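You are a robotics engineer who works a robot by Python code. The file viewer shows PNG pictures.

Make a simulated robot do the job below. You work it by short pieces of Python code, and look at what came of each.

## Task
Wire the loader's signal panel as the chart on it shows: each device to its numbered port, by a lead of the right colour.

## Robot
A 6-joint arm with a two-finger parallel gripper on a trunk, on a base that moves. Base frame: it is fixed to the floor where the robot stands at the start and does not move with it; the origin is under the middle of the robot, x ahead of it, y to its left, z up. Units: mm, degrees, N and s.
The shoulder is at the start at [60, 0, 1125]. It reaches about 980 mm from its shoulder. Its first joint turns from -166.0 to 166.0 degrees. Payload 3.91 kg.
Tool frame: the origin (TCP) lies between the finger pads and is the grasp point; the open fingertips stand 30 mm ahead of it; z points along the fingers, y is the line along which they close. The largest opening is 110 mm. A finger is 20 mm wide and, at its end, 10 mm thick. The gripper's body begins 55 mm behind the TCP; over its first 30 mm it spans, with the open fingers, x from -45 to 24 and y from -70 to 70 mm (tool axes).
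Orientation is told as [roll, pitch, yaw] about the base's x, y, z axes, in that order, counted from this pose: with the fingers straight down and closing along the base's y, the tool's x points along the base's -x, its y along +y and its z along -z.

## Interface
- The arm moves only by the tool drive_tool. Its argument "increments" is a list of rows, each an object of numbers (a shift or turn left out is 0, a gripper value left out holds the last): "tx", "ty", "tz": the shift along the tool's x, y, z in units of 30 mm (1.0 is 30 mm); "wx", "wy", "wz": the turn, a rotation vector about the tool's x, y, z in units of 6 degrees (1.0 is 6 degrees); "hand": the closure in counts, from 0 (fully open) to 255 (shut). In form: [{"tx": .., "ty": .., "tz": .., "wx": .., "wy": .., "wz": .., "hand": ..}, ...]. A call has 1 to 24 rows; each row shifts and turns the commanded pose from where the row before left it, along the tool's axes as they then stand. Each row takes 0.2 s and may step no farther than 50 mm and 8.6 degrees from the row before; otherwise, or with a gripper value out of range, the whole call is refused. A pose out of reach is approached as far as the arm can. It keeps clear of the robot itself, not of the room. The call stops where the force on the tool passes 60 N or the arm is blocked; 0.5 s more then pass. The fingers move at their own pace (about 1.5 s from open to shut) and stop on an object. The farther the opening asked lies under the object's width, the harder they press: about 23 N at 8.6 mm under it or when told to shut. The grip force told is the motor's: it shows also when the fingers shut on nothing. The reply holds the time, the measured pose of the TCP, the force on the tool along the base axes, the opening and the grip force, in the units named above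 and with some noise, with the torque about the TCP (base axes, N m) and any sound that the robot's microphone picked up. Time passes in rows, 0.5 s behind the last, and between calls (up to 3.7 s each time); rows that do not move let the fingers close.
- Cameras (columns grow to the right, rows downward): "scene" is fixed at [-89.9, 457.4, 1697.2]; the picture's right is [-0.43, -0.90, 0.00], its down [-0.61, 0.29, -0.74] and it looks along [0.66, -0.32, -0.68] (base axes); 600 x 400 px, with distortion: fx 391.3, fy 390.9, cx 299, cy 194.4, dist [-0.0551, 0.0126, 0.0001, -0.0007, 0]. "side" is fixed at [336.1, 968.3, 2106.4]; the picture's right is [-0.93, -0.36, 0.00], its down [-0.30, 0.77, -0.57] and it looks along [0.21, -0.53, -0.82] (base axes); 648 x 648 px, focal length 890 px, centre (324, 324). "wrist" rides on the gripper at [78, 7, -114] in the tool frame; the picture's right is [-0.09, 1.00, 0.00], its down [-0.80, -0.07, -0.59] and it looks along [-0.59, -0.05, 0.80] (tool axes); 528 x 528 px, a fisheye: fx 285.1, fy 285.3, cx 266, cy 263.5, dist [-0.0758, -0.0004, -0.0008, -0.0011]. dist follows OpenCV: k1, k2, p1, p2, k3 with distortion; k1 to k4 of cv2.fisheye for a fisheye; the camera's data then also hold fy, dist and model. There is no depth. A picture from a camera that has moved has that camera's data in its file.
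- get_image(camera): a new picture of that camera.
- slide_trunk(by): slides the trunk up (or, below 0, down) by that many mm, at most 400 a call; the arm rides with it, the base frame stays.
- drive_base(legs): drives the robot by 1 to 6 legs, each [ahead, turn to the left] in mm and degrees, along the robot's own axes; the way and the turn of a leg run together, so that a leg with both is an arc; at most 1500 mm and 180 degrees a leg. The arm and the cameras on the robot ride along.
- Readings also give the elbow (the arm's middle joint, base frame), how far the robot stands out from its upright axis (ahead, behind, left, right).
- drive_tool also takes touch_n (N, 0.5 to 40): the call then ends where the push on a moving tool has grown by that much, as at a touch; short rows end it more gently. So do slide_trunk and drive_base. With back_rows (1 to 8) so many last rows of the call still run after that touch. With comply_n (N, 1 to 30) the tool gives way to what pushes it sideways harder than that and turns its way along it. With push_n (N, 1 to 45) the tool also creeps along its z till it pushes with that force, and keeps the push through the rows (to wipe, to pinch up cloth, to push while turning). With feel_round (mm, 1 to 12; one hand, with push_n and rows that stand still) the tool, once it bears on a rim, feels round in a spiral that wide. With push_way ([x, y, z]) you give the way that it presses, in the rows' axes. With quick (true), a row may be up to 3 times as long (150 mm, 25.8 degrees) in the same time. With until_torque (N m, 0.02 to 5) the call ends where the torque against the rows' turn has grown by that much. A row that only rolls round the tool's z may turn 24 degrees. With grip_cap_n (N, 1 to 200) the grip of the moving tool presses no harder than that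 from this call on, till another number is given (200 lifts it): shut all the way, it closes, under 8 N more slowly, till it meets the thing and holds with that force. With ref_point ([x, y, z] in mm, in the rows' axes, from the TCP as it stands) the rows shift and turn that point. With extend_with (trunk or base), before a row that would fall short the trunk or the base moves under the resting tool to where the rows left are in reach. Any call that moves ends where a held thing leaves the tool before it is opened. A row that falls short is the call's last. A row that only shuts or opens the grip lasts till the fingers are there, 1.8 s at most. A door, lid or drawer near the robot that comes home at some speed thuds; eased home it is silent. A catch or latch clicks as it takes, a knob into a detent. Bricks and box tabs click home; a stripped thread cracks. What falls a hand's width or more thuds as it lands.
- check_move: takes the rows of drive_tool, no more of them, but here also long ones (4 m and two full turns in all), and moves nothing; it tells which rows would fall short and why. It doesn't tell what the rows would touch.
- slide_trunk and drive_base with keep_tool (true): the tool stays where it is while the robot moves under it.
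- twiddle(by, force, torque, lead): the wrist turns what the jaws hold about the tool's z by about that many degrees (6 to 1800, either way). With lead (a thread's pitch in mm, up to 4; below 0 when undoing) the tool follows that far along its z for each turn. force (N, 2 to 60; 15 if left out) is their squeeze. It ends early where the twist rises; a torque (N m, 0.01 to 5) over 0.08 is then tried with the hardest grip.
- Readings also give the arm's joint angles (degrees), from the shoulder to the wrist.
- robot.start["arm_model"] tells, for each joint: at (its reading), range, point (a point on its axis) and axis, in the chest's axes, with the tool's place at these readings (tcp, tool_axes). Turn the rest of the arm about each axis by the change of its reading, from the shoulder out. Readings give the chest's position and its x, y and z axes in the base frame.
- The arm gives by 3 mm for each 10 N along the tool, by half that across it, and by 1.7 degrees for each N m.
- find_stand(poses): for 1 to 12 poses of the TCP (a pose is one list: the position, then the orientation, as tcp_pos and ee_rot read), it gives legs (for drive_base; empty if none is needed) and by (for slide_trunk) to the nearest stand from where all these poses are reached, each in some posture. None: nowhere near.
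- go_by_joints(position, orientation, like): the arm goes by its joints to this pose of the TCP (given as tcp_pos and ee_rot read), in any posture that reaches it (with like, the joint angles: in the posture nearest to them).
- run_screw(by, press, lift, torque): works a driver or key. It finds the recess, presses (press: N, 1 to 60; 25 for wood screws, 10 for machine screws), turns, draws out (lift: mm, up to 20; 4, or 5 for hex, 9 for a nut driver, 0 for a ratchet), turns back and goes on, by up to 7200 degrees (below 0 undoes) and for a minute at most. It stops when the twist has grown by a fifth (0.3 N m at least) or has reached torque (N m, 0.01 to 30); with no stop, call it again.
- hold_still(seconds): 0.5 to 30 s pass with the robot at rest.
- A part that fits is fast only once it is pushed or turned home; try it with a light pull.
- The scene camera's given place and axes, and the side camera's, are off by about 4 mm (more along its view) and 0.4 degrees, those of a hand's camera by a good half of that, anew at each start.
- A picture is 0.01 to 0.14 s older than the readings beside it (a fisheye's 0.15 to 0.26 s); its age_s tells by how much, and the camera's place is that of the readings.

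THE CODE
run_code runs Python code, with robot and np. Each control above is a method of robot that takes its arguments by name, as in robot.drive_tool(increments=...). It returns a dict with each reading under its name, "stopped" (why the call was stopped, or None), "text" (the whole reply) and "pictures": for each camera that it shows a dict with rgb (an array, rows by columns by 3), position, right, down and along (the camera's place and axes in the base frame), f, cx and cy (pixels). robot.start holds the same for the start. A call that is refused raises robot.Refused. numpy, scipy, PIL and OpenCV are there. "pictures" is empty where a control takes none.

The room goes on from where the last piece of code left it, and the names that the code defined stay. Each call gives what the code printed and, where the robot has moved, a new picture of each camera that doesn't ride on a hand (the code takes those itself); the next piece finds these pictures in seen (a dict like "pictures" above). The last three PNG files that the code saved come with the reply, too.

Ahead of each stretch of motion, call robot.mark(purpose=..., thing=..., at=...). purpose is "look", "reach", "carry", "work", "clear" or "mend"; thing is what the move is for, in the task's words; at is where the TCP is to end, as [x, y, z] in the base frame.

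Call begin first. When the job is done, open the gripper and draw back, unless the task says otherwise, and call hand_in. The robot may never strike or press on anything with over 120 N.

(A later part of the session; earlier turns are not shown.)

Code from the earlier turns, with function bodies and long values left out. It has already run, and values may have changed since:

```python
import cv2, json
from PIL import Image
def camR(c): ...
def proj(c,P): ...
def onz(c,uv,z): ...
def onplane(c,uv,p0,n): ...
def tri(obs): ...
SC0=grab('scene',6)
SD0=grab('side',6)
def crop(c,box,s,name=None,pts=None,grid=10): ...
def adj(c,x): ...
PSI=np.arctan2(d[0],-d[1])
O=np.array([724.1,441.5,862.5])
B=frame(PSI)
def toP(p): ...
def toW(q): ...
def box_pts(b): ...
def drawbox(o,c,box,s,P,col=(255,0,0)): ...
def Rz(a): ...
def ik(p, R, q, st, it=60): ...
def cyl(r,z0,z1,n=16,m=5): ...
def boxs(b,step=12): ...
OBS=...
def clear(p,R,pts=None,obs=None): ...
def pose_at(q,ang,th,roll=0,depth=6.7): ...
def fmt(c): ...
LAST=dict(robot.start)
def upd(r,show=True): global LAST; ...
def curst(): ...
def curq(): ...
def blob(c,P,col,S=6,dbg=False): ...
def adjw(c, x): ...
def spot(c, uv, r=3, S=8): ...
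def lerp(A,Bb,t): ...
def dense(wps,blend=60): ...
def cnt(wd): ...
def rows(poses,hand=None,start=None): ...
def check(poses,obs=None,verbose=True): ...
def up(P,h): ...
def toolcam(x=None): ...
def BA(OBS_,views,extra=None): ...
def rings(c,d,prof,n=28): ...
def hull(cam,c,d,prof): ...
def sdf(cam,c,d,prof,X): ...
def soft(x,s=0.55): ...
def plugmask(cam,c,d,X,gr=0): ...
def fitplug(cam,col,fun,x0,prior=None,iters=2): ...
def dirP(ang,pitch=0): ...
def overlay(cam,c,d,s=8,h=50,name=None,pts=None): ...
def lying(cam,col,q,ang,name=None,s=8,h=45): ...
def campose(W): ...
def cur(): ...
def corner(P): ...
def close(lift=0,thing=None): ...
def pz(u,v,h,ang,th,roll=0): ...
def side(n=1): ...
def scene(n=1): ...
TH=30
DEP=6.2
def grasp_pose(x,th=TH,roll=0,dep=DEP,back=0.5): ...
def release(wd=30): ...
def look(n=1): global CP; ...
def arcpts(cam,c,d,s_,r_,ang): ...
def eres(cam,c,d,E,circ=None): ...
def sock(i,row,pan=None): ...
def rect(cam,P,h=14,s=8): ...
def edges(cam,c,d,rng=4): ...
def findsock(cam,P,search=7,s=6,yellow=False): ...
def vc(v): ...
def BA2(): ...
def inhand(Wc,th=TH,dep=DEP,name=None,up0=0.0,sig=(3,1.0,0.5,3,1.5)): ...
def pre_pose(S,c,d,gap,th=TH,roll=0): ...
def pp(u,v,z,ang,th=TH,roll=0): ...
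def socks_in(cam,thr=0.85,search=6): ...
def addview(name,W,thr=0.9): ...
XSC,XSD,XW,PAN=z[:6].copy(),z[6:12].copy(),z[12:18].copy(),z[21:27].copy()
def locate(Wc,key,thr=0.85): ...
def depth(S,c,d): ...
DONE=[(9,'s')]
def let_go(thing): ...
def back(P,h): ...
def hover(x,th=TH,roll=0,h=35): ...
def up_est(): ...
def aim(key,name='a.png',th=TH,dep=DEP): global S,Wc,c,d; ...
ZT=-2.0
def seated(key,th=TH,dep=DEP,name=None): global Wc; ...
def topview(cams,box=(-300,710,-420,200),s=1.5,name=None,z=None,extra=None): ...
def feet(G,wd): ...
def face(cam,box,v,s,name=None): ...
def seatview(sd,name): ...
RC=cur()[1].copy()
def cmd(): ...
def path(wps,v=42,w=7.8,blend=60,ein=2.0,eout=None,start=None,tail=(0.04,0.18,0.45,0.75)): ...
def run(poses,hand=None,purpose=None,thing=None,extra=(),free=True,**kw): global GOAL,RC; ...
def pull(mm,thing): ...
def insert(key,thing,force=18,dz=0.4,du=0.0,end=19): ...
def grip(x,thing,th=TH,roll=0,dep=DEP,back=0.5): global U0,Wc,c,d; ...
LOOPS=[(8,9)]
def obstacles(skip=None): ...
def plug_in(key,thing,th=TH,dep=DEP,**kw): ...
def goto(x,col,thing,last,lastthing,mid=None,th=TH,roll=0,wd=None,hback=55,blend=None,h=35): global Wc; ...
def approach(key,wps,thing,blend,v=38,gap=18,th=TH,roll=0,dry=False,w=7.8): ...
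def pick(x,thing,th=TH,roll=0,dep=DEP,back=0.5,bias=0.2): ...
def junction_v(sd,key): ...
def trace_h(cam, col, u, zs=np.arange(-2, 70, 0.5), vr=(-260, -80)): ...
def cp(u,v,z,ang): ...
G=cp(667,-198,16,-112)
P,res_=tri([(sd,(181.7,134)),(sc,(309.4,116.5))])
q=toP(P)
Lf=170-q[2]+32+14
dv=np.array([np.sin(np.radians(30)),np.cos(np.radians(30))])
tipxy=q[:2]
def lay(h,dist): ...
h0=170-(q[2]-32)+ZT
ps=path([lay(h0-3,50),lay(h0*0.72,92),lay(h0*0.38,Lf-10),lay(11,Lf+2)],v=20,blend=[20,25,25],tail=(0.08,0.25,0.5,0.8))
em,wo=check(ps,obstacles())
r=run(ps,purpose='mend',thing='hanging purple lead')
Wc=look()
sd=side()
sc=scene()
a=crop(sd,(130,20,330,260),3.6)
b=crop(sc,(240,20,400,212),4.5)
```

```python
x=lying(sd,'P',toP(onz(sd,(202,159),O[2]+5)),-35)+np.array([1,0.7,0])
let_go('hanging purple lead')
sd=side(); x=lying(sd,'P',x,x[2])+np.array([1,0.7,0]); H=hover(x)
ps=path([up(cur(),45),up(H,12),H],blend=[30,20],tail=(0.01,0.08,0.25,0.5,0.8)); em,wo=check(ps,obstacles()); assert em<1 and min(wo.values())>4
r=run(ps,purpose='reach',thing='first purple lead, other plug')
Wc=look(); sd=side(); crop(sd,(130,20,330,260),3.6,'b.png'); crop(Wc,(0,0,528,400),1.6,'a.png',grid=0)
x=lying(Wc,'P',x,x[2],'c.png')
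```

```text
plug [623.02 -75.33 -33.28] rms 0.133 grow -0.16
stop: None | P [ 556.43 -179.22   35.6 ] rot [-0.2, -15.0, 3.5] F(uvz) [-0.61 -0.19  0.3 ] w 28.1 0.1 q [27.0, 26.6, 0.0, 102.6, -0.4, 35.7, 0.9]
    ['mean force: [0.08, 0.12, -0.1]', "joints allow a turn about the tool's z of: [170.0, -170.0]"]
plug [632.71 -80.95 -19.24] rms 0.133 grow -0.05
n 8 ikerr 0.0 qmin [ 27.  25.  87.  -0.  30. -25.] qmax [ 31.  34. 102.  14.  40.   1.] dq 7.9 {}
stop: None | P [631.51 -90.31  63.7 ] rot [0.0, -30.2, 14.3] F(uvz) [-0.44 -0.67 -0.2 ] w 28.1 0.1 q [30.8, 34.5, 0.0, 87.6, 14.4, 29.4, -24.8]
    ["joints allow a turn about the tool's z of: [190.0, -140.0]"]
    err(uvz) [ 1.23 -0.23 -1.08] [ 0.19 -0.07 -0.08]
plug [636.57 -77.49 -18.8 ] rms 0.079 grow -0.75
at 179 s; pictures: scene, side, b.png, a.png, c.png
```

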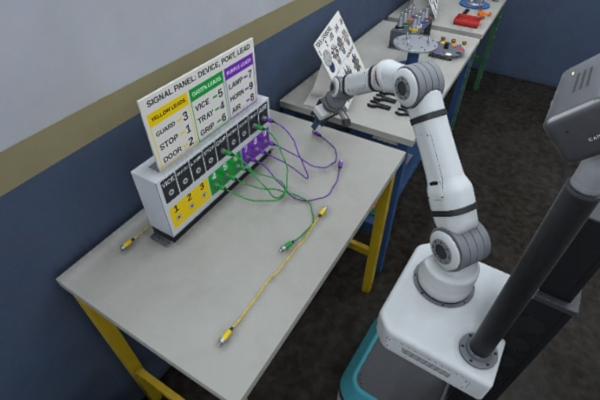

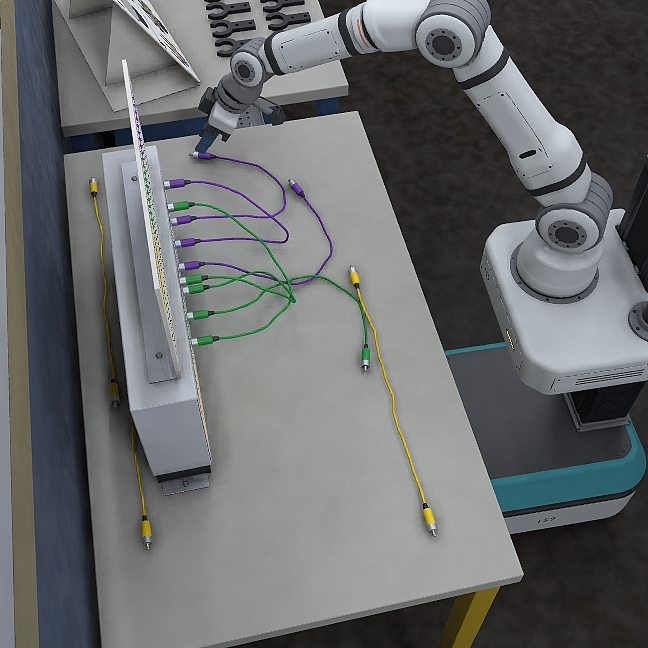

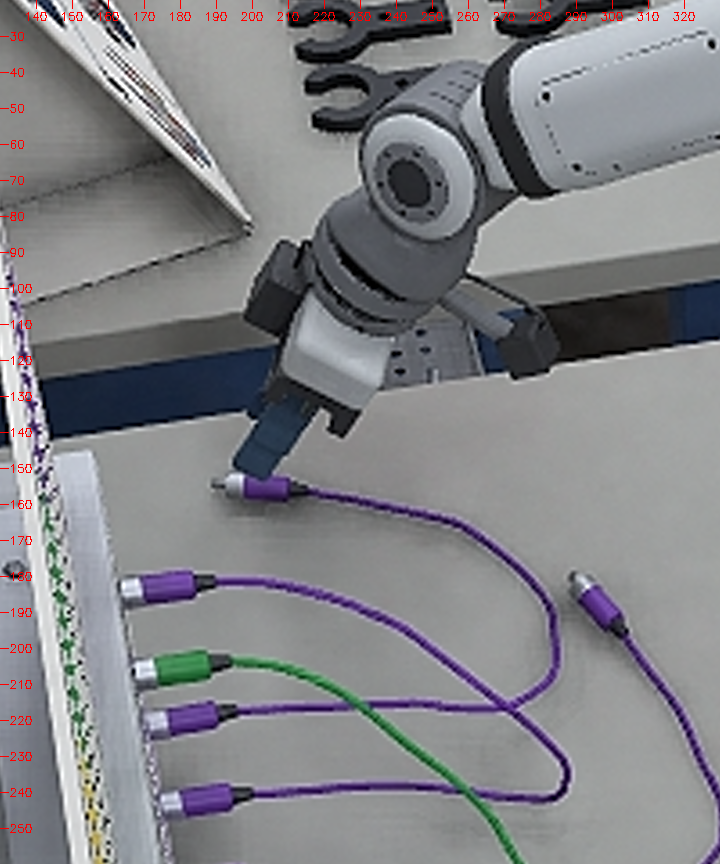

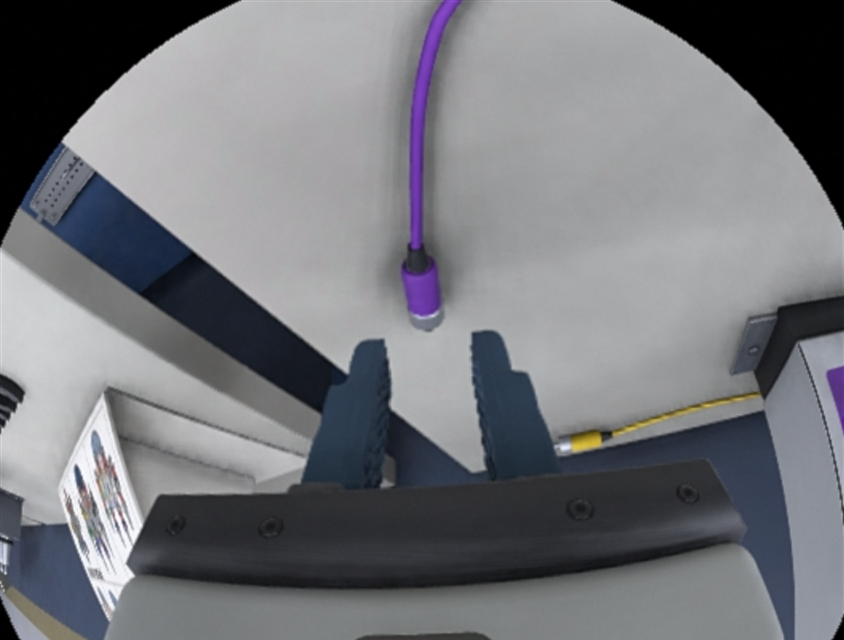

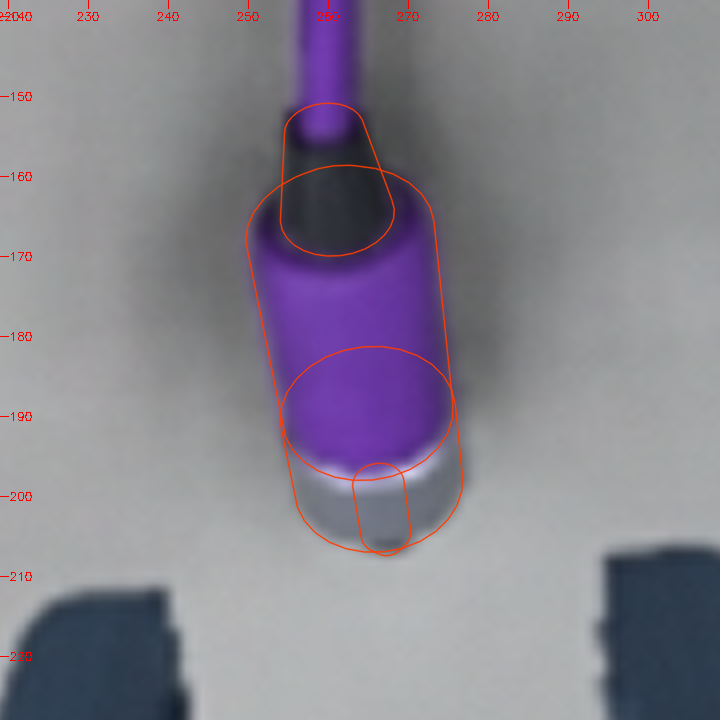

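```python
grip(x,'first purple lead, other plug')
r=approach((6,'d'),[pp(628,-92,90,-18),pp(520,-190,210,-12),pp(300,-185,215,-3),pp(261,-112,174,0)],'first purple lead to HORN',[50,80,60,40])
aim((6,'d'))
```

```text
stop: None | P [633.39 -88.2   28.8 ] rot [0.0, -30.1, 14.7] F(uvz) [ 0.83 -0.19  1.3 ] w 12.7 23.1 q [31.0, 37.4, 0.0, 88.5, 16.9, 25.8, -28.1]
    ["joints allow a turn about the tool's z of: [200.0, -140.0]"]
    err(uvz) [ 0.18 -0.85 -0.62] [ 0.09 -0.03 -0.11]
err [-0.48 -0.44 -1.57] corner -2.7609274157840673
in hand along,side,up,pitch,yaw [-1.47  0.1   1.27 -0.52 -0.07] rms 0.37 n [11, 11, 11] tip px [271.66 247.42]
n 21 ikerr 0.0 qmin [ -4.  -2.  88.  -1.  27. -27.] qmax [ 31.  36. 110.  16.  43.   2.] dq 5.0 {'panel': 34, 'plugd5': 16, 'loopA5': 11, 'loopA8': 21}
stop: None | P [258.68 -56.32 188.8 ] rot [0.1, -30.3, 33.7] F(uvz) [-0.47 -0.53  0.4 ] w 12.7 23.2 q [-3.9, 18.5, 0.0, 92.6, -1.0, 38.7, 1.9]
    ["joints allow a turn about the tool's z of: [170.0, -170.0]"]
    err(uvz) [-1.04 -1.46  0.81] [-0.22  0.09 -0.11]
in hand along,side,up,pitch,yaw [-1.72  0.07  1.31 -0.23 -0.1 ] rms 0.2 n [11, 11, 11] tip px [271.59 247.53]
sockets [('s1', 0.92), ('s2', 0.95), ('s3', 0.96), ('d1', 0.97), ('d2', 0.98), ('d3', 0.98), ('d4', 0.98), ('d6', 0.88), ('d7', 0.98)] shift [ 0.45  0.94 -0.34] res 0.3
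tip-socket [ -1.99 -20.57   1.81] dir [-0.  1.  0.]
at 186 s; pictures: scene, side, a.png
```

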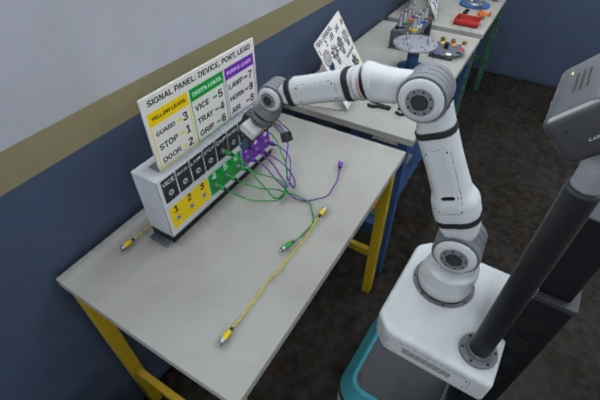

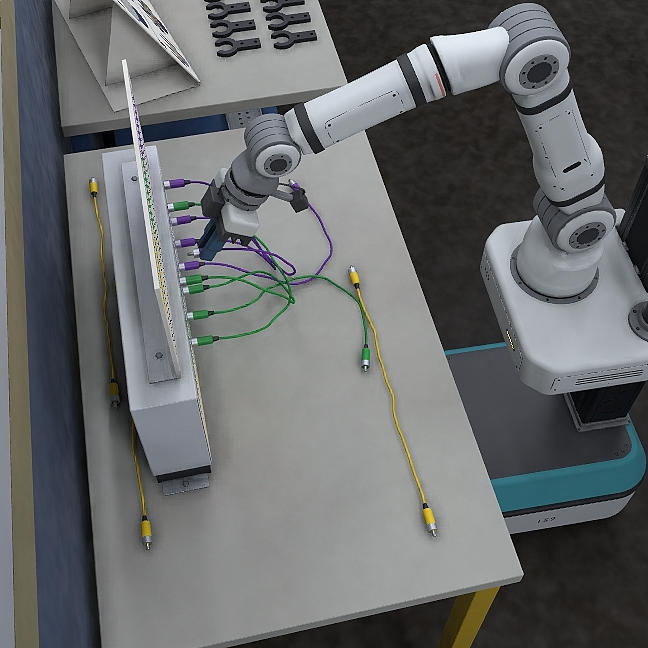

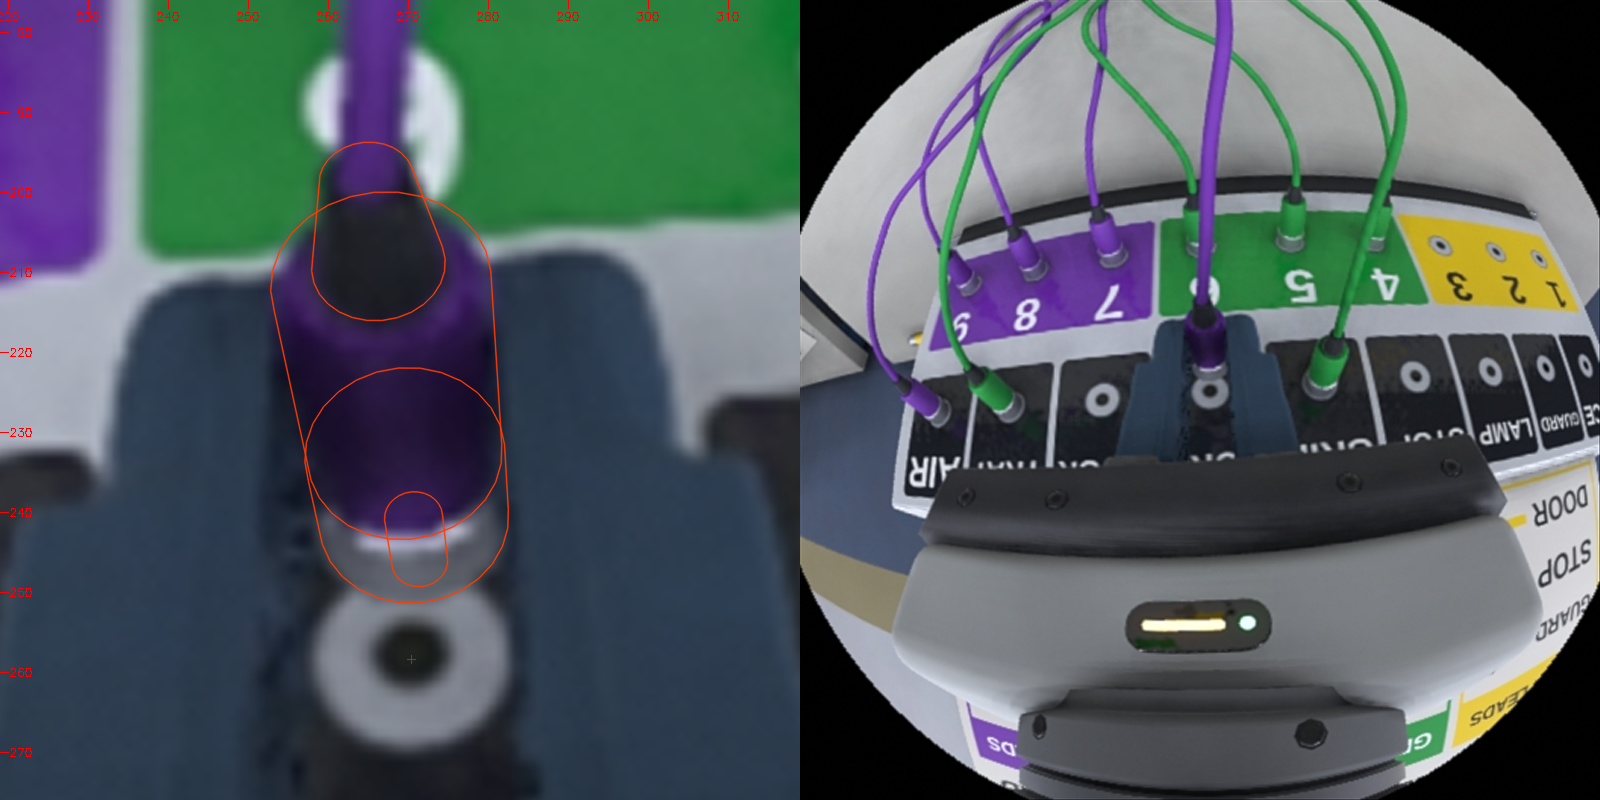

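```python
def plug_in(key,thing,th=TH,dep=DEP,**kw):
    r=insert(key,thing,**kw); dp=seated(key,th,dep)
    ok='snap' in r['text']
    if ok:
        f=(np.array(r['ft_force'])@B)[1]; mm=float(np.clip(2.3-f/3.2,2,8))
        r=pull(mm,thing); dp=seated(key,th,dep,'b.png'); DONE.append(key)
    else: print('NO SNAP'); seated(key,th,dep,'b.png')
    return ok
ok=plug_in((6,'d'),'first purple lead into HORN',dz=0.4)
if ok: LOOPS.append((9,6))
sd=side(2); topview(sd,name='a.png'); print({k:junction_v(sd,k) for k in DONE})
```

```text
stop: stopped in row 14: the force on the tool changed by as much as was asked; the commanded pose now lies on the row's line, as far along as the tool got | P [261.05 -27.64 188.6 ] rot [0.0, -30.1, 34.2] F(uvz) [-1.27 -5.16  1.6 ] w 12.7 23.4 q [-3.6, 22.7, 0.0, 86.6, -0.5, 40.7, 0.9]
    ["joints allow a turn about the tool's z of: [170.0, -170.0]", 'heard: snap', "stopped in row 14: the force on the tool changed by as much as was asked; the commanded pose now lies on the row's line, as far along as the tool got"]
    err(uvz) [  1.12 -11.08   0.33] [-0.36 -0.03  0.37]
in hand along,side,up,pitch,yaw [-1.59  0.03  1.23 -0.49  0.06] rms 0.45 n [11, 11, 11] tip px [271.66 247.31]
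sockets [('s1', 0.89), ('s2', 0.94), ('s3', 0.95), ('d2', 0.97), ('d3', 0.98), ('d4', 0.99), ('d7', 0.99)] shift [ 0.25 -0.19 -0.18] res 0.38
TARGET SOCKET NOT SEEN
seat [-0.15  8.77  0.14]
stop: None | P [261.25 -27.89 188.3 ] rot [0.0, -30.5, 34.1] F(uvz) [-2.78  4.13  2.1 ] w 12.7 23.1 q [-3.6, 22.3, 0.0, 87.2, -0.3, 40.0, 0.6]
    ["joints allow a turn about the tool's z of: [170.0, -170.0]"]
    err(uvz) [1.28 3.99 0.01] [ 0.04 -0.03  0.27]
in hand along,side,up,pitch,yaw [-1.83 -0.02  1.33 -0.12  0.02] rms 0.3 n [11, 11, 11] tip px [271.53 247.57]
sockets [('s1', 0.89), ('s2', 0.93), ('s3', 0.95), ('d2', 0.97), ('d3', 0.98), ('d4', 0.99), ('d7', 0.99)] shift [1.32 0.14 0.13] res 0.18
TARGET SOCKET NOT SEEN
seat [-0.05  8.14  0.38]
{(9, 's'): -7.9, (8, 's'): -7.6, (9, 'd'): -7.7, (7, 's'): -7.6, (5, 's'): -8.4, (4, 's'): -8.1, (6, 's'): -8.0, (5, 'd'): -8.4, (8, 'd'): -8.0, (6, 'd'): -8.0}
at 190 s; pictures: scene, side, b.png, a.png
```

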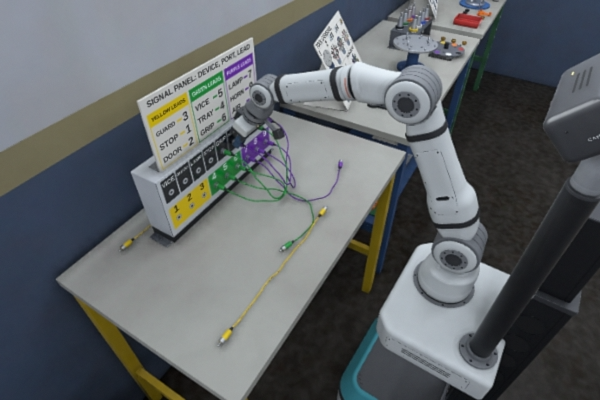

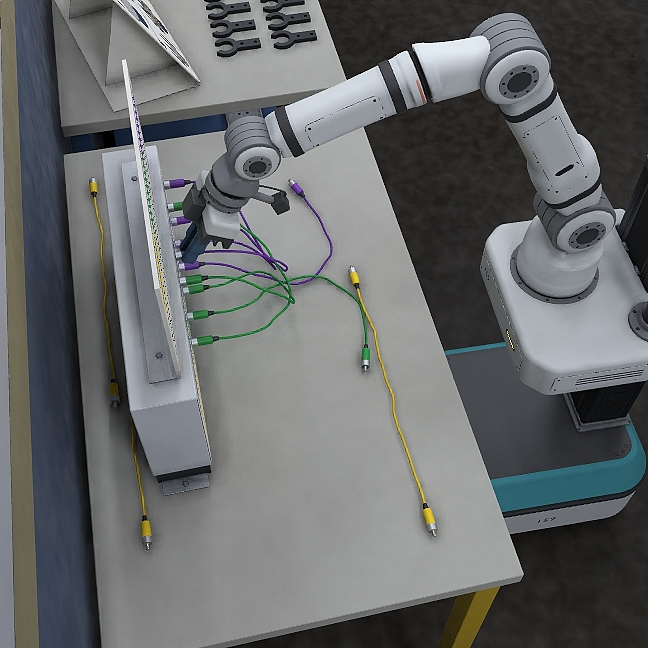

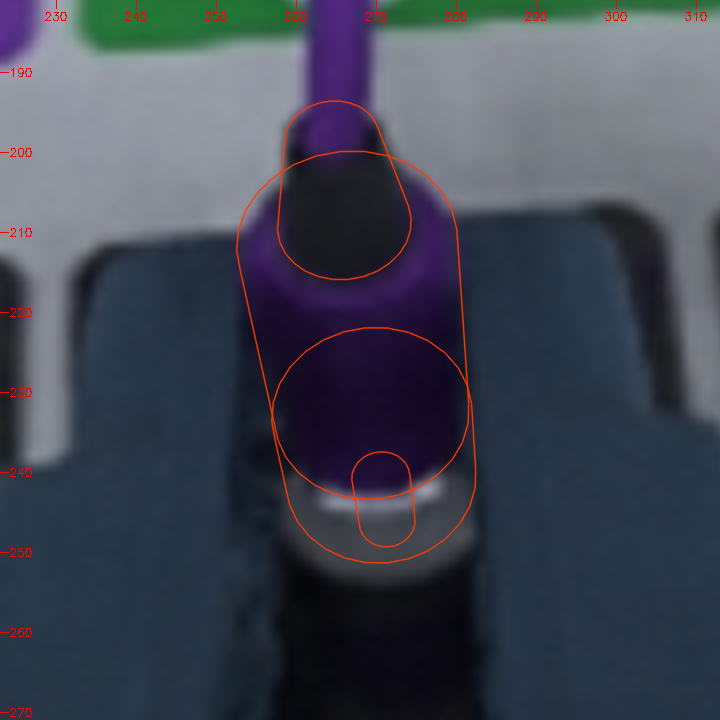

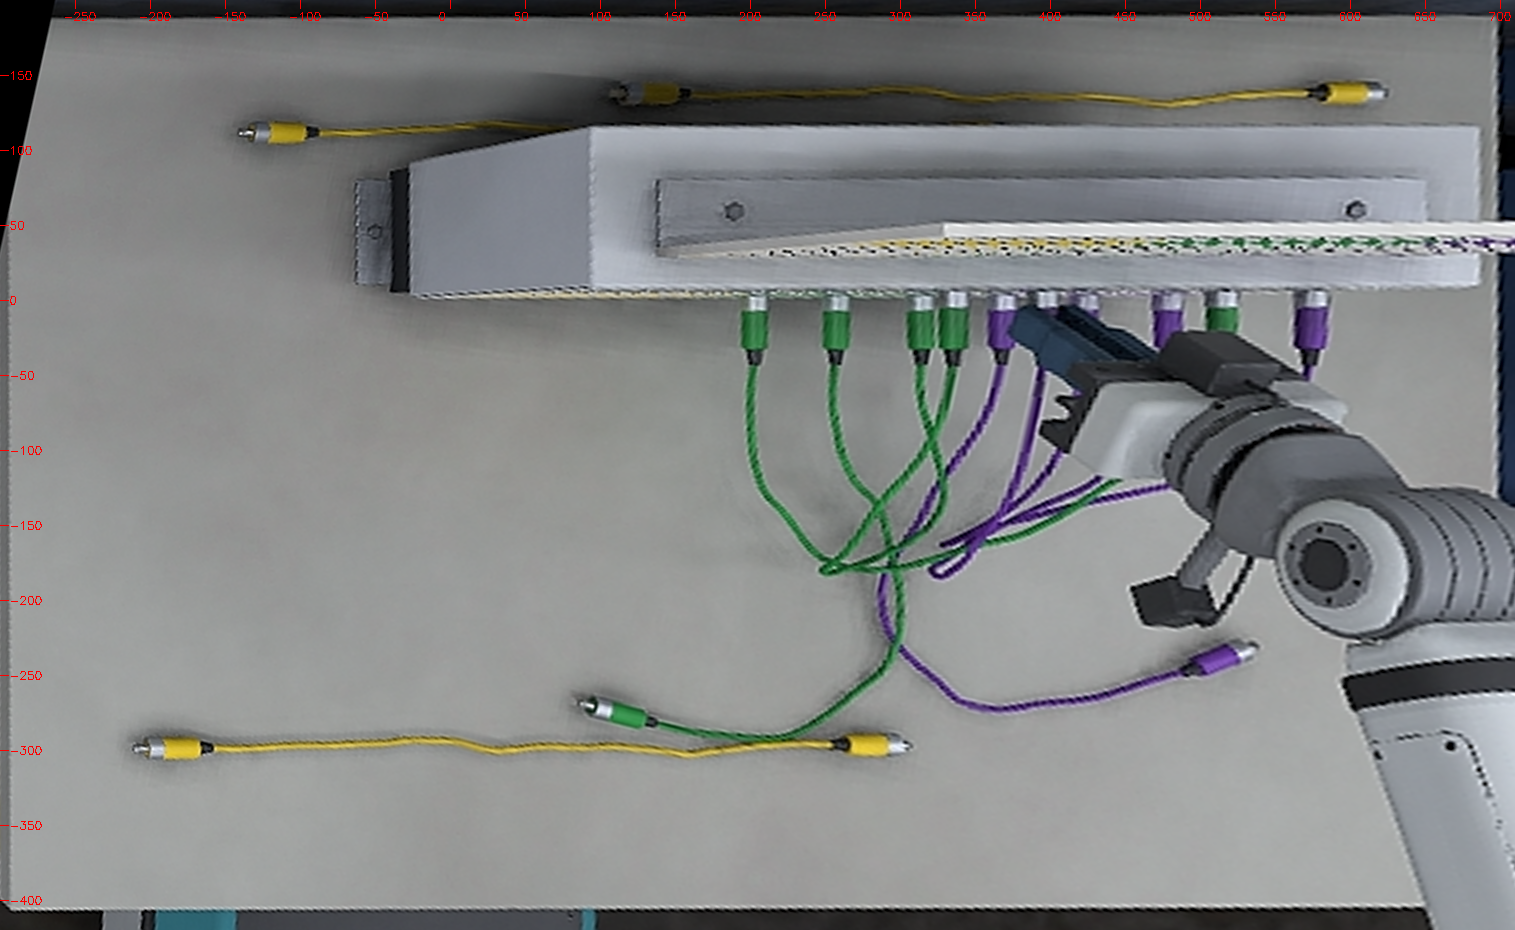

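```python
print(toP(np.r_[LAST['robot x, y, heading'][:2],0]),LAST['robot x, y, heading'][2]-np.degrees(PSI),LAST['chest position'])
# hand outline check in the side picture
p,R=cur(); box=(170,120,310,280); o=crop(sd,box,6)
for b in [((-22,24),(-68,68),(-55,-108)),((-45,-22),(-20,20),(-65,-105)),((68,104),(-9,23),(-105,-142))]: drawbox(o,sd,np.array(box),6,p+box_pts(b)@R.T)
_,_,pts=ik(p,R,curq(),curst())
for cpt,rad in ((pts[4],45),(pts[3],55),(pts[2],62),(p-R[:,2]*150,40)):
    uv=proj(sd,cpt)[0]; cv2.circle(o,tuple(np.int32((uv-box[:2])*6)),int(rad*sd['f']/((cpt-sd['position'])@camR(sd)[:,2])*6),(0,255,255),1)
Image.fromarray(o).save('a.png')
Y3=np.array([-110.9,111.6,5]); Y2=np.array([592.5,137.7,5])
def stand_fwd(a,z):
    x0,y0,h=LAST['robot x, y, heading']; return (x0+a*np.cos(np.radians(h)),y0+a*np.sin(np.radians(h)),h,z)
ob=obstacles()
def evalg(q,ang,th,roll,st,dep=4,q0=(0,30,60,0,70,0)):
    p,R=pose_at(q,ang,th,roll,dep); best=None
    for j7 in (-100,0,100):
        qq,e,pts=ik(p,R,list(q0[:5])+[j7],st)
        if best is None or e<best[1]: best=(qq,e,pts)
    qq,e,pts=best; cl=clear(p,R,pts,{k:ob[k] for k in('panel','chart','wall')}); return qq,e,cl
for z in (960,1100):
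  st=stand_fwd(135,z); print('trunk',z)
  for ang,th,roll in [(-90,10,10),(-70,10,10),(-70,15,10),(-70,15,6),(-60,15,6),(-60,20,0),(-80,10,12),(-75,10,8)]:
    qq,e,cl=evalg(Y3,ang,th,roll,st); print('Y3',ang,th,roll,qq.round(),round(e,1),fmt(cl))
  for ang,th,roll in [(-90,15,8),(-90,12,8),(-90,15,11),(-80,15,8),(-90,18,8),(-80,18,8),(90,10,-8)]:
    qq,e,cl=evalg(Y2,ang,th,roll,st); print('Y2',ang,th,roll,qq.round(),round(e,1),fmt(cl))
```

```text
[ 269.08 -740.98 -862.5 ] -2.7151228056623467 [256.1, -191.6, 959.5]
trunk 960
Y3 -90 10 10 [-38.  66.  29. -14.  83. 127.] 0.0 {'arm_panel': 3, 'arm_chart': 37, 'wall': 37}
Y3 -70 10 10 [-37.  60.  42. -13.  72. 108.] 0.0 {'panel': 27, 'arm_panel': 2, 'arm_chart': 31, 'wall': 39}
Y3 -70 15 10 [-38.  61.  39. -18.  75. 111.] 0.0 {'panel': 33, 'arm_panel': 13}
Y3 -70 15 6 [-38.  67.  28. -16.  84. 108.] 0.0 {'panel': 35, 'arm_panel': 8, 'wall': 35}
Y3 -60 15 6 [-38.  63.  36. -16.  77.  99.] 0.0 {'panel': 29, 'arm_panel': 8, 'arm_chart': 40, 'wall': 39}
Y3 -60 20 0 [-39.  83.   2. -20. 103.  92.] 6.1 {'arm_panel': 16, 'wall': 33}
Y3 -80 10 12 [-38.  60.  41. -15.  73. 120.] 0.0 {'panel': 34, 'arm_panel': 7, 'arm_chart': 37}
Y3 -75 10 8 [-37.  63.  34. -12.  78. 112.] 0.0 {'panel': 31, 'arm_panel': 0, 'arm_chart': 31, 'wall': 35}
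Y2 -90 15 8 [ 19.  52.  57. -13.  59.  75.] 0.0 {'panel': 20, 'arm_panel': 9, 'arm_chart': 22, 'wall': 7}
Y2 -90 12 8 [19. 53. 55. -9. 60. 72.] 0.0 {'panel': 19, 'arm_panel': 15, 'arm_chart': 30, 'wall': 8}
Y2 -90 15 11 [ 19.  50.  61. -12.  54.  76.] 0.0 {'panel': 13, 'arm_panel': 10, 'arm_chart': 26, 'wall': 12}
Y2 -80 15 8 [ 19.  51.  59. -10.  55.  64.] 0.0 {'panel': 5, 'arm_panel': 14, 'arm_chart': 30, 'wall': 9}
Y2 -90 18 8 [ 18.  52.  58. -17.  57.  78.] 0.0 {'panel': 20, 'arm_panel': 1, 'arm_chart': 14, 'wall': 7}
Y2 -80 18 8 [ 19.  50.  61. -14.  53.  67.] 0.0 {'panel': -1, 'arm_panel': 7, 'arm_chart': 22, 'wall': 10}
Y2 90 10 -8 [  26.   62.   37.   13.   79. -121.] 0.0 {'wall': 8}
trunk 1100
Y3 -90 10 10 [-38.  72.  38. -15.  68. 131.] 0.0 {'arm_panel': 20, 'arm_chart': 37, 'wall': 37}
Y3 -70 10 10 [-37.  67.  48. -14.  58. 112.] 0.0 {'panel': 27, 'arm_panel': 17, 'arm_chart': 31, 'wall': 39}
Y3 -70 15 10 [-38.  69.  45. -20.  61. 116.] 0.0 {'panel': 33, 'arm_panel': 26}
Y3 -70 15 6 [-38.  73.  37. -17.  69. 112.] 0.0 {'panel': 35, 'arm_panel': 23, 'wall': 35}
Y3 -60 15 6 [-38.  70.  43. -17.  63. 103.] 0.0 {'panel': 29, 'arm_panel': 23, 'arm_chart': 40, 'wall': 39}
Y3 -60 20 0 [-39.  79.  24. -20.  80. 100.] 0.0 {'arm_panel': 24, 'wall': 33}
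Y3 -80 10 12 [-38.  68.  47. -16.  59. 124.] 0.0 {'panel': 34, 'arm_panel': 20, 'arm_chart': 37}
Y3 -75 10 8 [-37.  70.  42. -13.  64. 115.] 0.0 {'panel': 31, 'arm_panel': 17, 'arm_chart': 31, 'wall': 35}
Y2 -90 15 8 [ 19.  61.  61. -16.  45.  79.] 0.0 {'panel': 20, 'arm_panel': 22, 'arm_chart': 22, 'wall': 7}
Y2 -90 12 8 [ 19.  62.  60. -11.  47.  76.] 0.0 {'panel': 19, 'arm_panel': 31, 'arm_chart': 30, 'wall': 8}
Y2 -90 15 11 [ 19.  60.  65. -15.  41.  80.] 0.0 {'panel': 13, 'arm_panel': 22, 'arm_chart': 26, 'wall': 12}
Y2 -80 15 8 [ 19.  60.  64. -13.  42.  67.] 0.0 {'panel': 5, 'arm_panel': 28, 'arm_chart': 30, 'wall': 9}
Y2 -90 18 8 [ 18.  61.  62. -20.  44.  84.] 0.0 {'panel': 20, 'arm_panel': 13, 'arm_chart': 14, 'wall': 7}
Y2 -80 18 8 [ 19.  60.  65. -18.  40.  72.] 0.0 {'panel': -1, 'arm_panel': 19, 'arm_chart': 23, 'wall': 10}
Y2 90 10 -8 [  26.   69.   44.   14.   65. -125.] 0.0 {'wall': 8}
at 190 s; pictures: a.png
```

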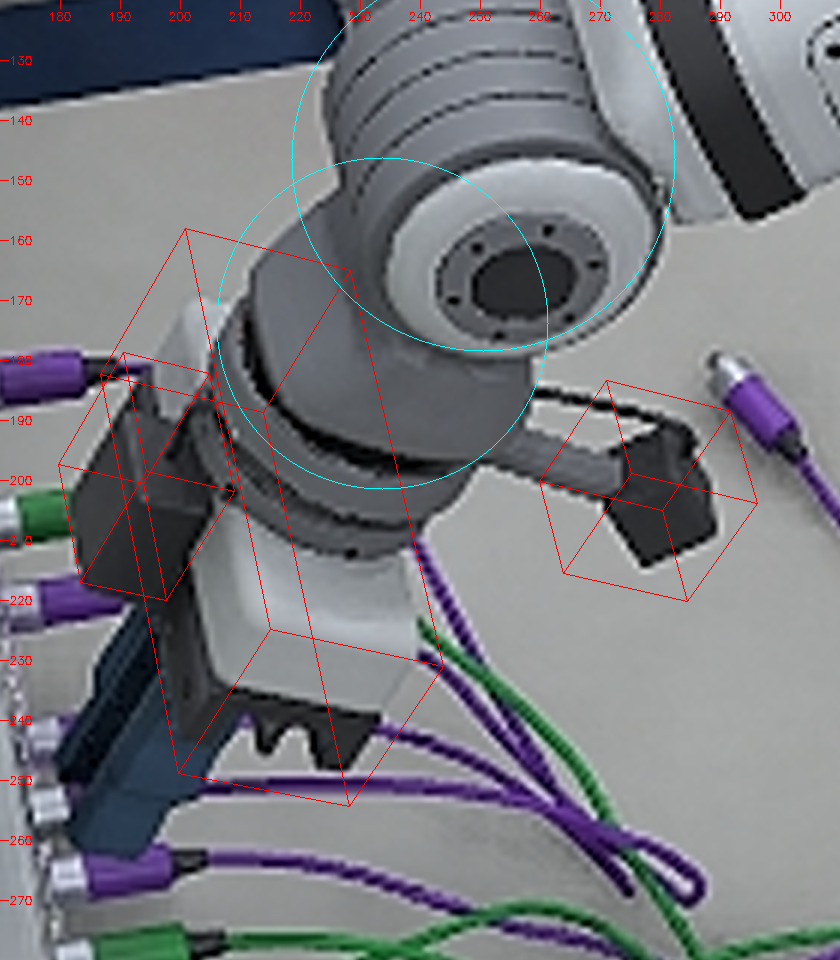

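```python
SDn,SCn=adj(SD0,XSD),adj(SC0,XSC)
pcs=[(3,194.5),(30,177.5),(60,159.5),(90,141.5),(120,124.5)]; pss=[(14.5,10),(17.5,100),(21.5,200),(25.5,300),(29.5,400),(33.5,500),(38.5,640)]
for v in (200,204,208):
    p0=toW([0,v,0]); print(v,np.mean([toP(onplane(SDn,p,p0,B[:,1]))[2] for p in pss]).round(),np.mean([toP(onplane(SCn,p,p0,B[:,1]))[2] for p in pcs]).round())
HANDP=np.vstack([boxs(((-22,24),(-65,65),(-55,-108))),boxs(((-45,-22),(-21,21),(-64,-106))),boxs(((68,104),(-9,23),(-105,-142))),cyl(40,-108,-205),boxs(((-10,10),(-30,30),(-55,5))),boxs(((-10,10),(-24,24),(5,30)),8)])
for z in (960,1010,1060):
    st=stand_fwd(125,z); print('trunk',z)
    for nm,(q,ang,th,roll) in dict(Y3=(Y3,-72,17,10),Y2=(Y2,-90,15,8),d7=([312,-19,164],0,15,0),s3=([104,-19,72],0,30,0),s3pre=([104,-110,76],0,30,0),s2=([52,-19,72],0,30,0),s1=([0,-19,72],0,30,0),d4=([156,-19,164],0,30,0),G2L=([115,-276,5],78,30,0),Y1R=([274,-294,5],-90,30,0),Y1L=([-181,-297,5],90,30,0),Y3R=([-150,100,5],0,30,0),P1R=([513,-238,5],-72,30,0)).items():
        qq,e,cl=evalg(np.array(q,float),ang,th,roll,st,q0=(0,20,90,0,50,0)); print('  ',nm,qq.round(),round(e,1),fmt(cl))
x0,y0,h=LAST['robot x, y, heading']; zc=LAST['chest position'][2]
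box=(460,190,648,420); o=crop(sd,box,5)
drawbox(o,sd,np.array(box),5,np.array([x0,y0,zc])+box_pts(((-100,175),(-190,190),(-160,-280)))@Rz(h).T); Image.fromarray(o).save('a.png')
```

```text
200 295.0 282.0
204 279.0 280.0
208 263.0 277.0
trunk 960
   Y3 [-38.  66.  31. -20.  80. 112.] 0.0 {'arm_panel': 18}
   Y2 [ 18.  54.  53. -13.  60.  75.] 0.0 {'panel': 20, 'arm_panel': 6, 'arm_chart': 23, 'wall': 10}
   d7 [ 1. 12. 98.  1. 55. -5.] 0.0 {'panel': 10, 'chart': 15}
   s3 [-25.  16. 112. -25.  26.  42.] 0.0 {'panel': 7}
   s3pre [-30.   5. 126. -32.  26.  54.] 0.0 {}
   s2 [-31.  18. 108. -28.  30.  50.] 0.0 {'panel': 7}
   s1 [-36.  22. 103. -30.  33.  55.] 0.0 {'panel': 7}
   d4 [-19.   8. 107. -13.  37.  25.] 0.0 {'panel': 7, 'chart': 39}
   G2L [ -15.   -1.  147.   56.   33. -114.] 11.4 {}
   Y1R [-26.   2. 145. -35.  52. 140.] 0.0 {}
   Y1L [-56.  19. 121.  49.  23. -79.] 0.0 {}
   Y3R [-41.  52.  61. -25.  46.  53.] 0.0 {}
   P1R [ 22.   5. 141. -60.  25. 101.] 0.0 {}
trunk 1010
   Y3 [-38.  67.  36. -20.  74. 114.] 0.0 {'arm_panel': 21}
   Y2 [ 18.  57.  56. -14.  55.  76.] 0.0 {'panel': 20, 'arm_panel': 14, 'arm_chart': 23, 'wall': 10}
   d7 [  1.  14. 103.   1.  48.  -5.] 0.0 {'panel': 10, 'chart': 15}
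   s3 [-25.  20. 115. -33.  20.  51.] 0.0 {'panel': 7}
   s3pre [-30.  10. 129. -45.  19.  67.] 0.0 {}
   s2 [-31.  22. 111. -36.  24.  58.] 0.0 {'panel': 7}
   s1 [-36.  25. 106. -36.  28.  62.] 0.0 {'panel': 7}
   d4 [-19.  11. 112. -16.  30.  28.] 0.0 {'panel': 7, 'chart': 39}
   G2L [ -15.    7.  147.   73.   28. -134.] 37.4 {}
   Y1R [-26.  10. 147. -41.  44. 149.] 0.0 {}
   Y1L [-56.  24. 122.  64.  19. -96.] 0.0 {}
   Y3R [-41.  55.  63. -28.  41.  56.] 0.0 {}
   P1R [ 22.  12. 143. -82.  22. 124.] 0.0 {}
trunk 1060
   Y3 [-38.  70.  38. -21.  69. 116.] 0.0 {'arm_panel': 25}
   Y2 [ 18.  60.  58. -14.  51.  78.] 0.0 {'panel': 20, 'arm_panel': 19, 'arm_chart': 23, 'wall': 10}
   d7 [  1.  17. 107.   2.  40.  -5.] 0.0 {'panel': 10, 'chart': 15}
   s3 [-25.  25. 117. -48.  15.  67.] 0.0 {'panel': 7}
   s3pre [-30.  16. 131. -68.  14.  92.] 0.0 {}
   s2 [-31.  27. 113. -47.  19.  70.] 0.0 {'panel': 7}
   s1 [-36.  30. 108. -45.  23.  72.] 0.0 {'panel': 7}
   d4 [-19.  14. 116. -21.  23.  33.] 0.0 {'panel': 7, 'chart': 39}
   G2L [ -15.   17.  147.   95.   27. -158.] 49.4 {}
   Y1R [-26.  19. 147. -50.  37. 160.] 9.6 {}
   Y1L [ -56.   30.  123.   85.   17. -117.] 0.0 {}
   Y3R [-41.  58.  64. -31.  37.  59.] 0.0 {}
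   P1R [  22.   21.  144. -105.   22.  150.] 0.0 {}
at 190 s; pictures: a.png
```

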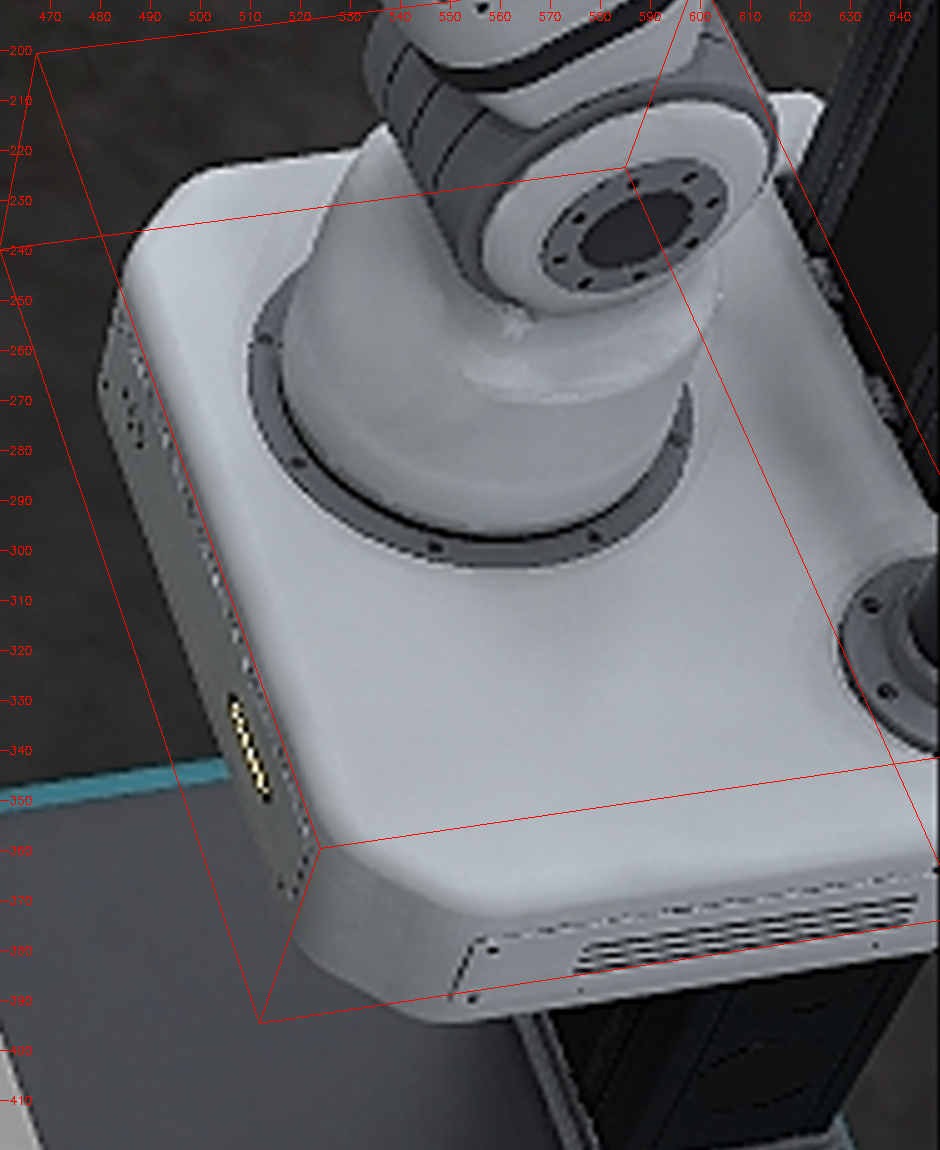

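```python
OBS['wall']=((-2000,2000),(204,400),(-900,2000))
TH2,RO2,DP2=15,6,4.7
let_go('first purple lead in HORN')
W1_=pose_at([586,-140,130],-88,TH2,RO2,DP2)
ps=path([back(cur(),65),pp(430,-150,235,-40,24),W1_],blend=[35,90]); em,wo=check(ps,obstacles((6,'d'))); assert em<1 and min(wo.values())>4
r=run(ps,hand={5:cnt(22)},purpose='reach',thing='yellow lead behind the panel, right')
h=np.radians(LAST['robot x, y, heading'][2]); e_=cur()[0]+125*np.array([np.cos(h),np.sin(h),0])
robot.mark(purpose='reach',thing='yellow lead behind the panel, right',at=[round(float(v),1) for v in e_])
h0=LAST['robot x, y, heading'][2]
r=upd(robot.drive_base(legs=[[125,0]])); print(r['robot x, y, heading'],toP(np.r_[r['robot x, y, heading'][:2],0]))
RC=lerp((cur()[0],Rz(r['robot x, y, heading'][2]-h0)@RC),cur(),0.3)[1]
Wc=look(); crop(Wc,(0,0,528,528),1.6,'a.png',proj(Wc,[toW(Y2)]),grid=0);
```

```text
stop: None | P [261.19 -27.62 188.2 ] rot [0.0, -30.4, 34.2] F(uvz) [0.86 0.39 0.6 ] w 27.6 0.1 q [-3.6, 22.4, 0.0, 87.0, -0.3, 40.1, 0.6]
    ['mean force: [0.1, -0.13, 0.0]', "joints allow a turn about the tool's z of: [170.0, -170.0]"]
n 17 ikerr 0.0 qmin [ -4.  10.  82. -13.  41.   1.] qmax [24. 27. 93. -1. 59. 67.] dq 6.4 {'panel': 15, 'plugd5': 22, 'loopA5': 34, 'loopA8': 39}
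stop: None | P [ 578.91 -143.96  155.4 ] rot [6.0, -15.0, -55.8] F(uvz) [-0.61  0.17 -0.5 ] w 22.2 0.1 q [23.9, 26.6, 0.0, 82.5, -12.1, 59.1, 67.3]
    ["joints allow a turn about the tool's z of: [100.0, -240.0]"]
    err(uvz) [-0.95 -0.94 -1.32] [-0.2  -0.09  0.14]
stop: None | P [585.34 -17.23 154.5 ] rot [6.0, -15.0, -55.7] F(uvz) [-0.33 -0.14  0.1 ] w 22.2 0.0 q [24.0, 26.6, 0.0, 82.6, -12.1, 59.1, 67.3]
[368.3, -125.3, 31.3] [ 275.04 -610.09 -862.5 ]
at 196 s; pictures: scene, side, a.png
```

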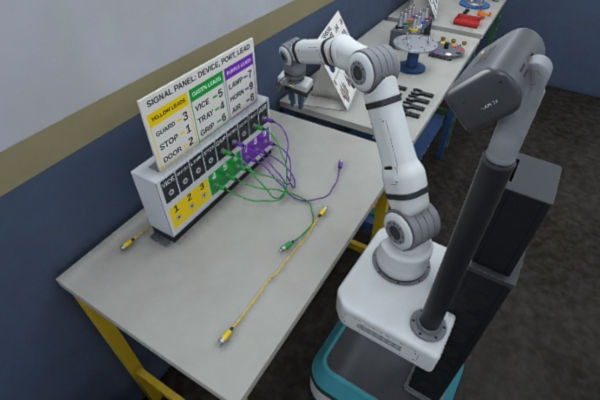

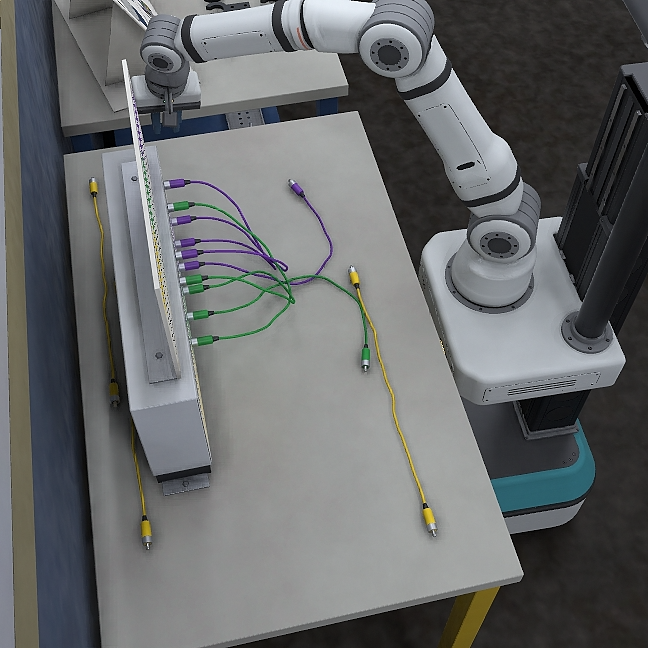

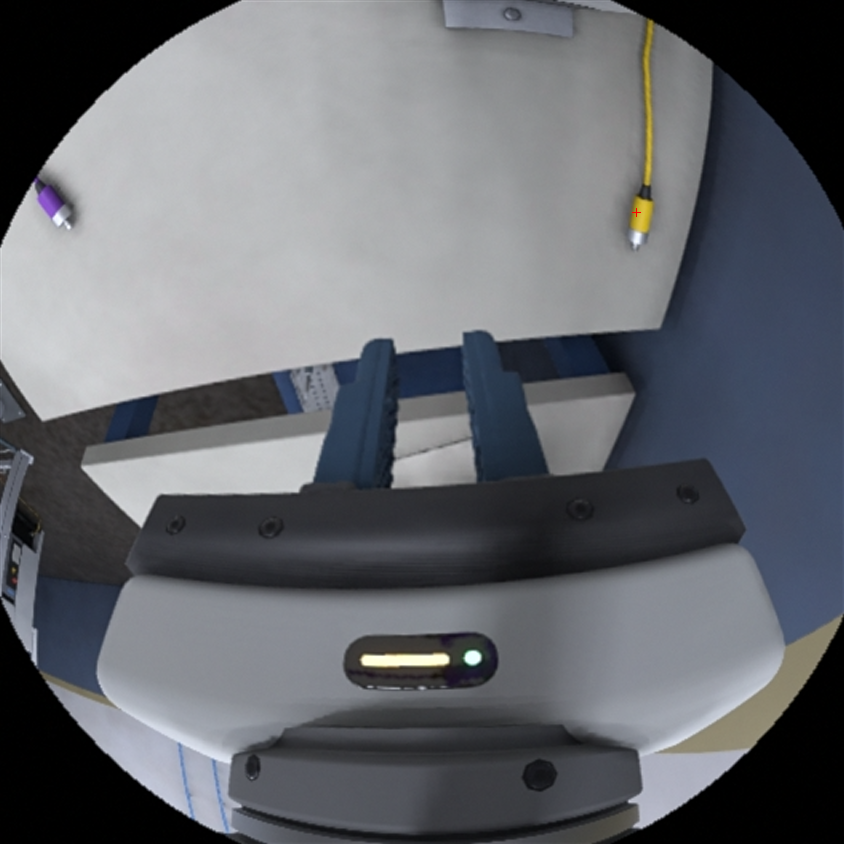

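```python
print(LAST['chest position'],LAST['chest axes'])
x=np.array([592.5,137.7,-90.]); G=grasp_pose(x,TH2,RO2,DP2); H=(G[0]+B@np.array([0,-7,35]),G[1])
ps=path([(H[0]+B@np.array([0,-12,35]),H[1]),H],v=32,blend=40,tail=(0.01,0.08,0.25,0.5,0.8)); em,wo=check(ps,obstacles()); assert em<1 and min(wo.values())>2
r=run(ps,purpose='reach',thing='yellow lead behind the panel, right')
Wc=look(); x=lying(Wc,'Y',x,x[2],'b.png'); crop(Wc,(0,0,528,528),1.6,'a.png',grid=0)
sd=side(); crop(sd,(40,20,240,220),5,'c.png');
```

```text
[363.8, -128.2, 959.6] [[0.8563, 0.5164, -0.0005], [-0.5164, 0.8563, 0.0], [0.0005, 0.0003, 1.0]]
n 10 ikerr 0.0 qmin [ 19.  28.  50. -13.  59.  68.] qmax [ 24.  53.  80. -12.  67.  74.] dq 7.2 {'panel': -3, 'arm_panel': 26, 'chart': 28, 'arm_chart': 21, 'wall': 16}
Traceback (most recent call last):
  File "code74", line 4, in <module>
    ps=path([(H[0]+B@np.array([0,-12,35]),H[1]),H],v=32,blend=40,tail=(0.01,0.08,0.25,0.5,0.8)); em,wo=check(ps,obstacles()); assert em<1 and min(wo.values())>2
                                                                                                                                     ^^^^^^^^^^^^^^^^^^^^^^^^^^^
AssertionError
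at 196 s; pictures: none, as the robot has not moved
```

```python
ps=path([(cur()[0]+B@np.array([28,25,-15]),H[1]),(H[0]+B@np.array([28,-6,22]),H[1]),H],v=30,blend=[25,22],tail=(0.01,0.08,0.25,0.5,0.8)); em,wo=check(ps,obstacles()); assert em<1 and min(wo.values())>3
r=run(ps,purpose='reach',thing='yellow lead behind the panel, right')
Wc=look(); x=lying(Wc,'Y',x,x[2],'b.png'); crop(Wc,(0,0,528,528),1.6,'a.png',grid=0)
sd=side(); crop(sd,(40,20,240,220),5,'c.png');
```

```text
n 11 ikerr 0.0 qmin [ 19.  28.  48. -13.  59.  67.] qmax [ 25.  53.  80. -12.  69.  74.] dq 7.7 {'panel': 14, 'arm_panel': 26, 'arm_chart': 21, 'wall': 16}
stop: None | P [585.54 126.85  65.3 ] rot [5.9, -14.8, -58.3] F(uvz) [-0.17 -0.25 -1.4 ] w 22.2 0.0 q [18.6, 52.5, 0.0, 50.7, -13.0, 66.6, 74.1]
    ["joints allow a turn about the tool's z of: [90.0, -240.0]"]
    err(uvz) [-0.21 -1.04 -1.42] [-0.3   0.13 -0.39]
plug [591.71 140.71 -89.81] rms 0.09 grow -0.44
at 199 s; pictures: scene, side, b.png, a.png, c.png
```

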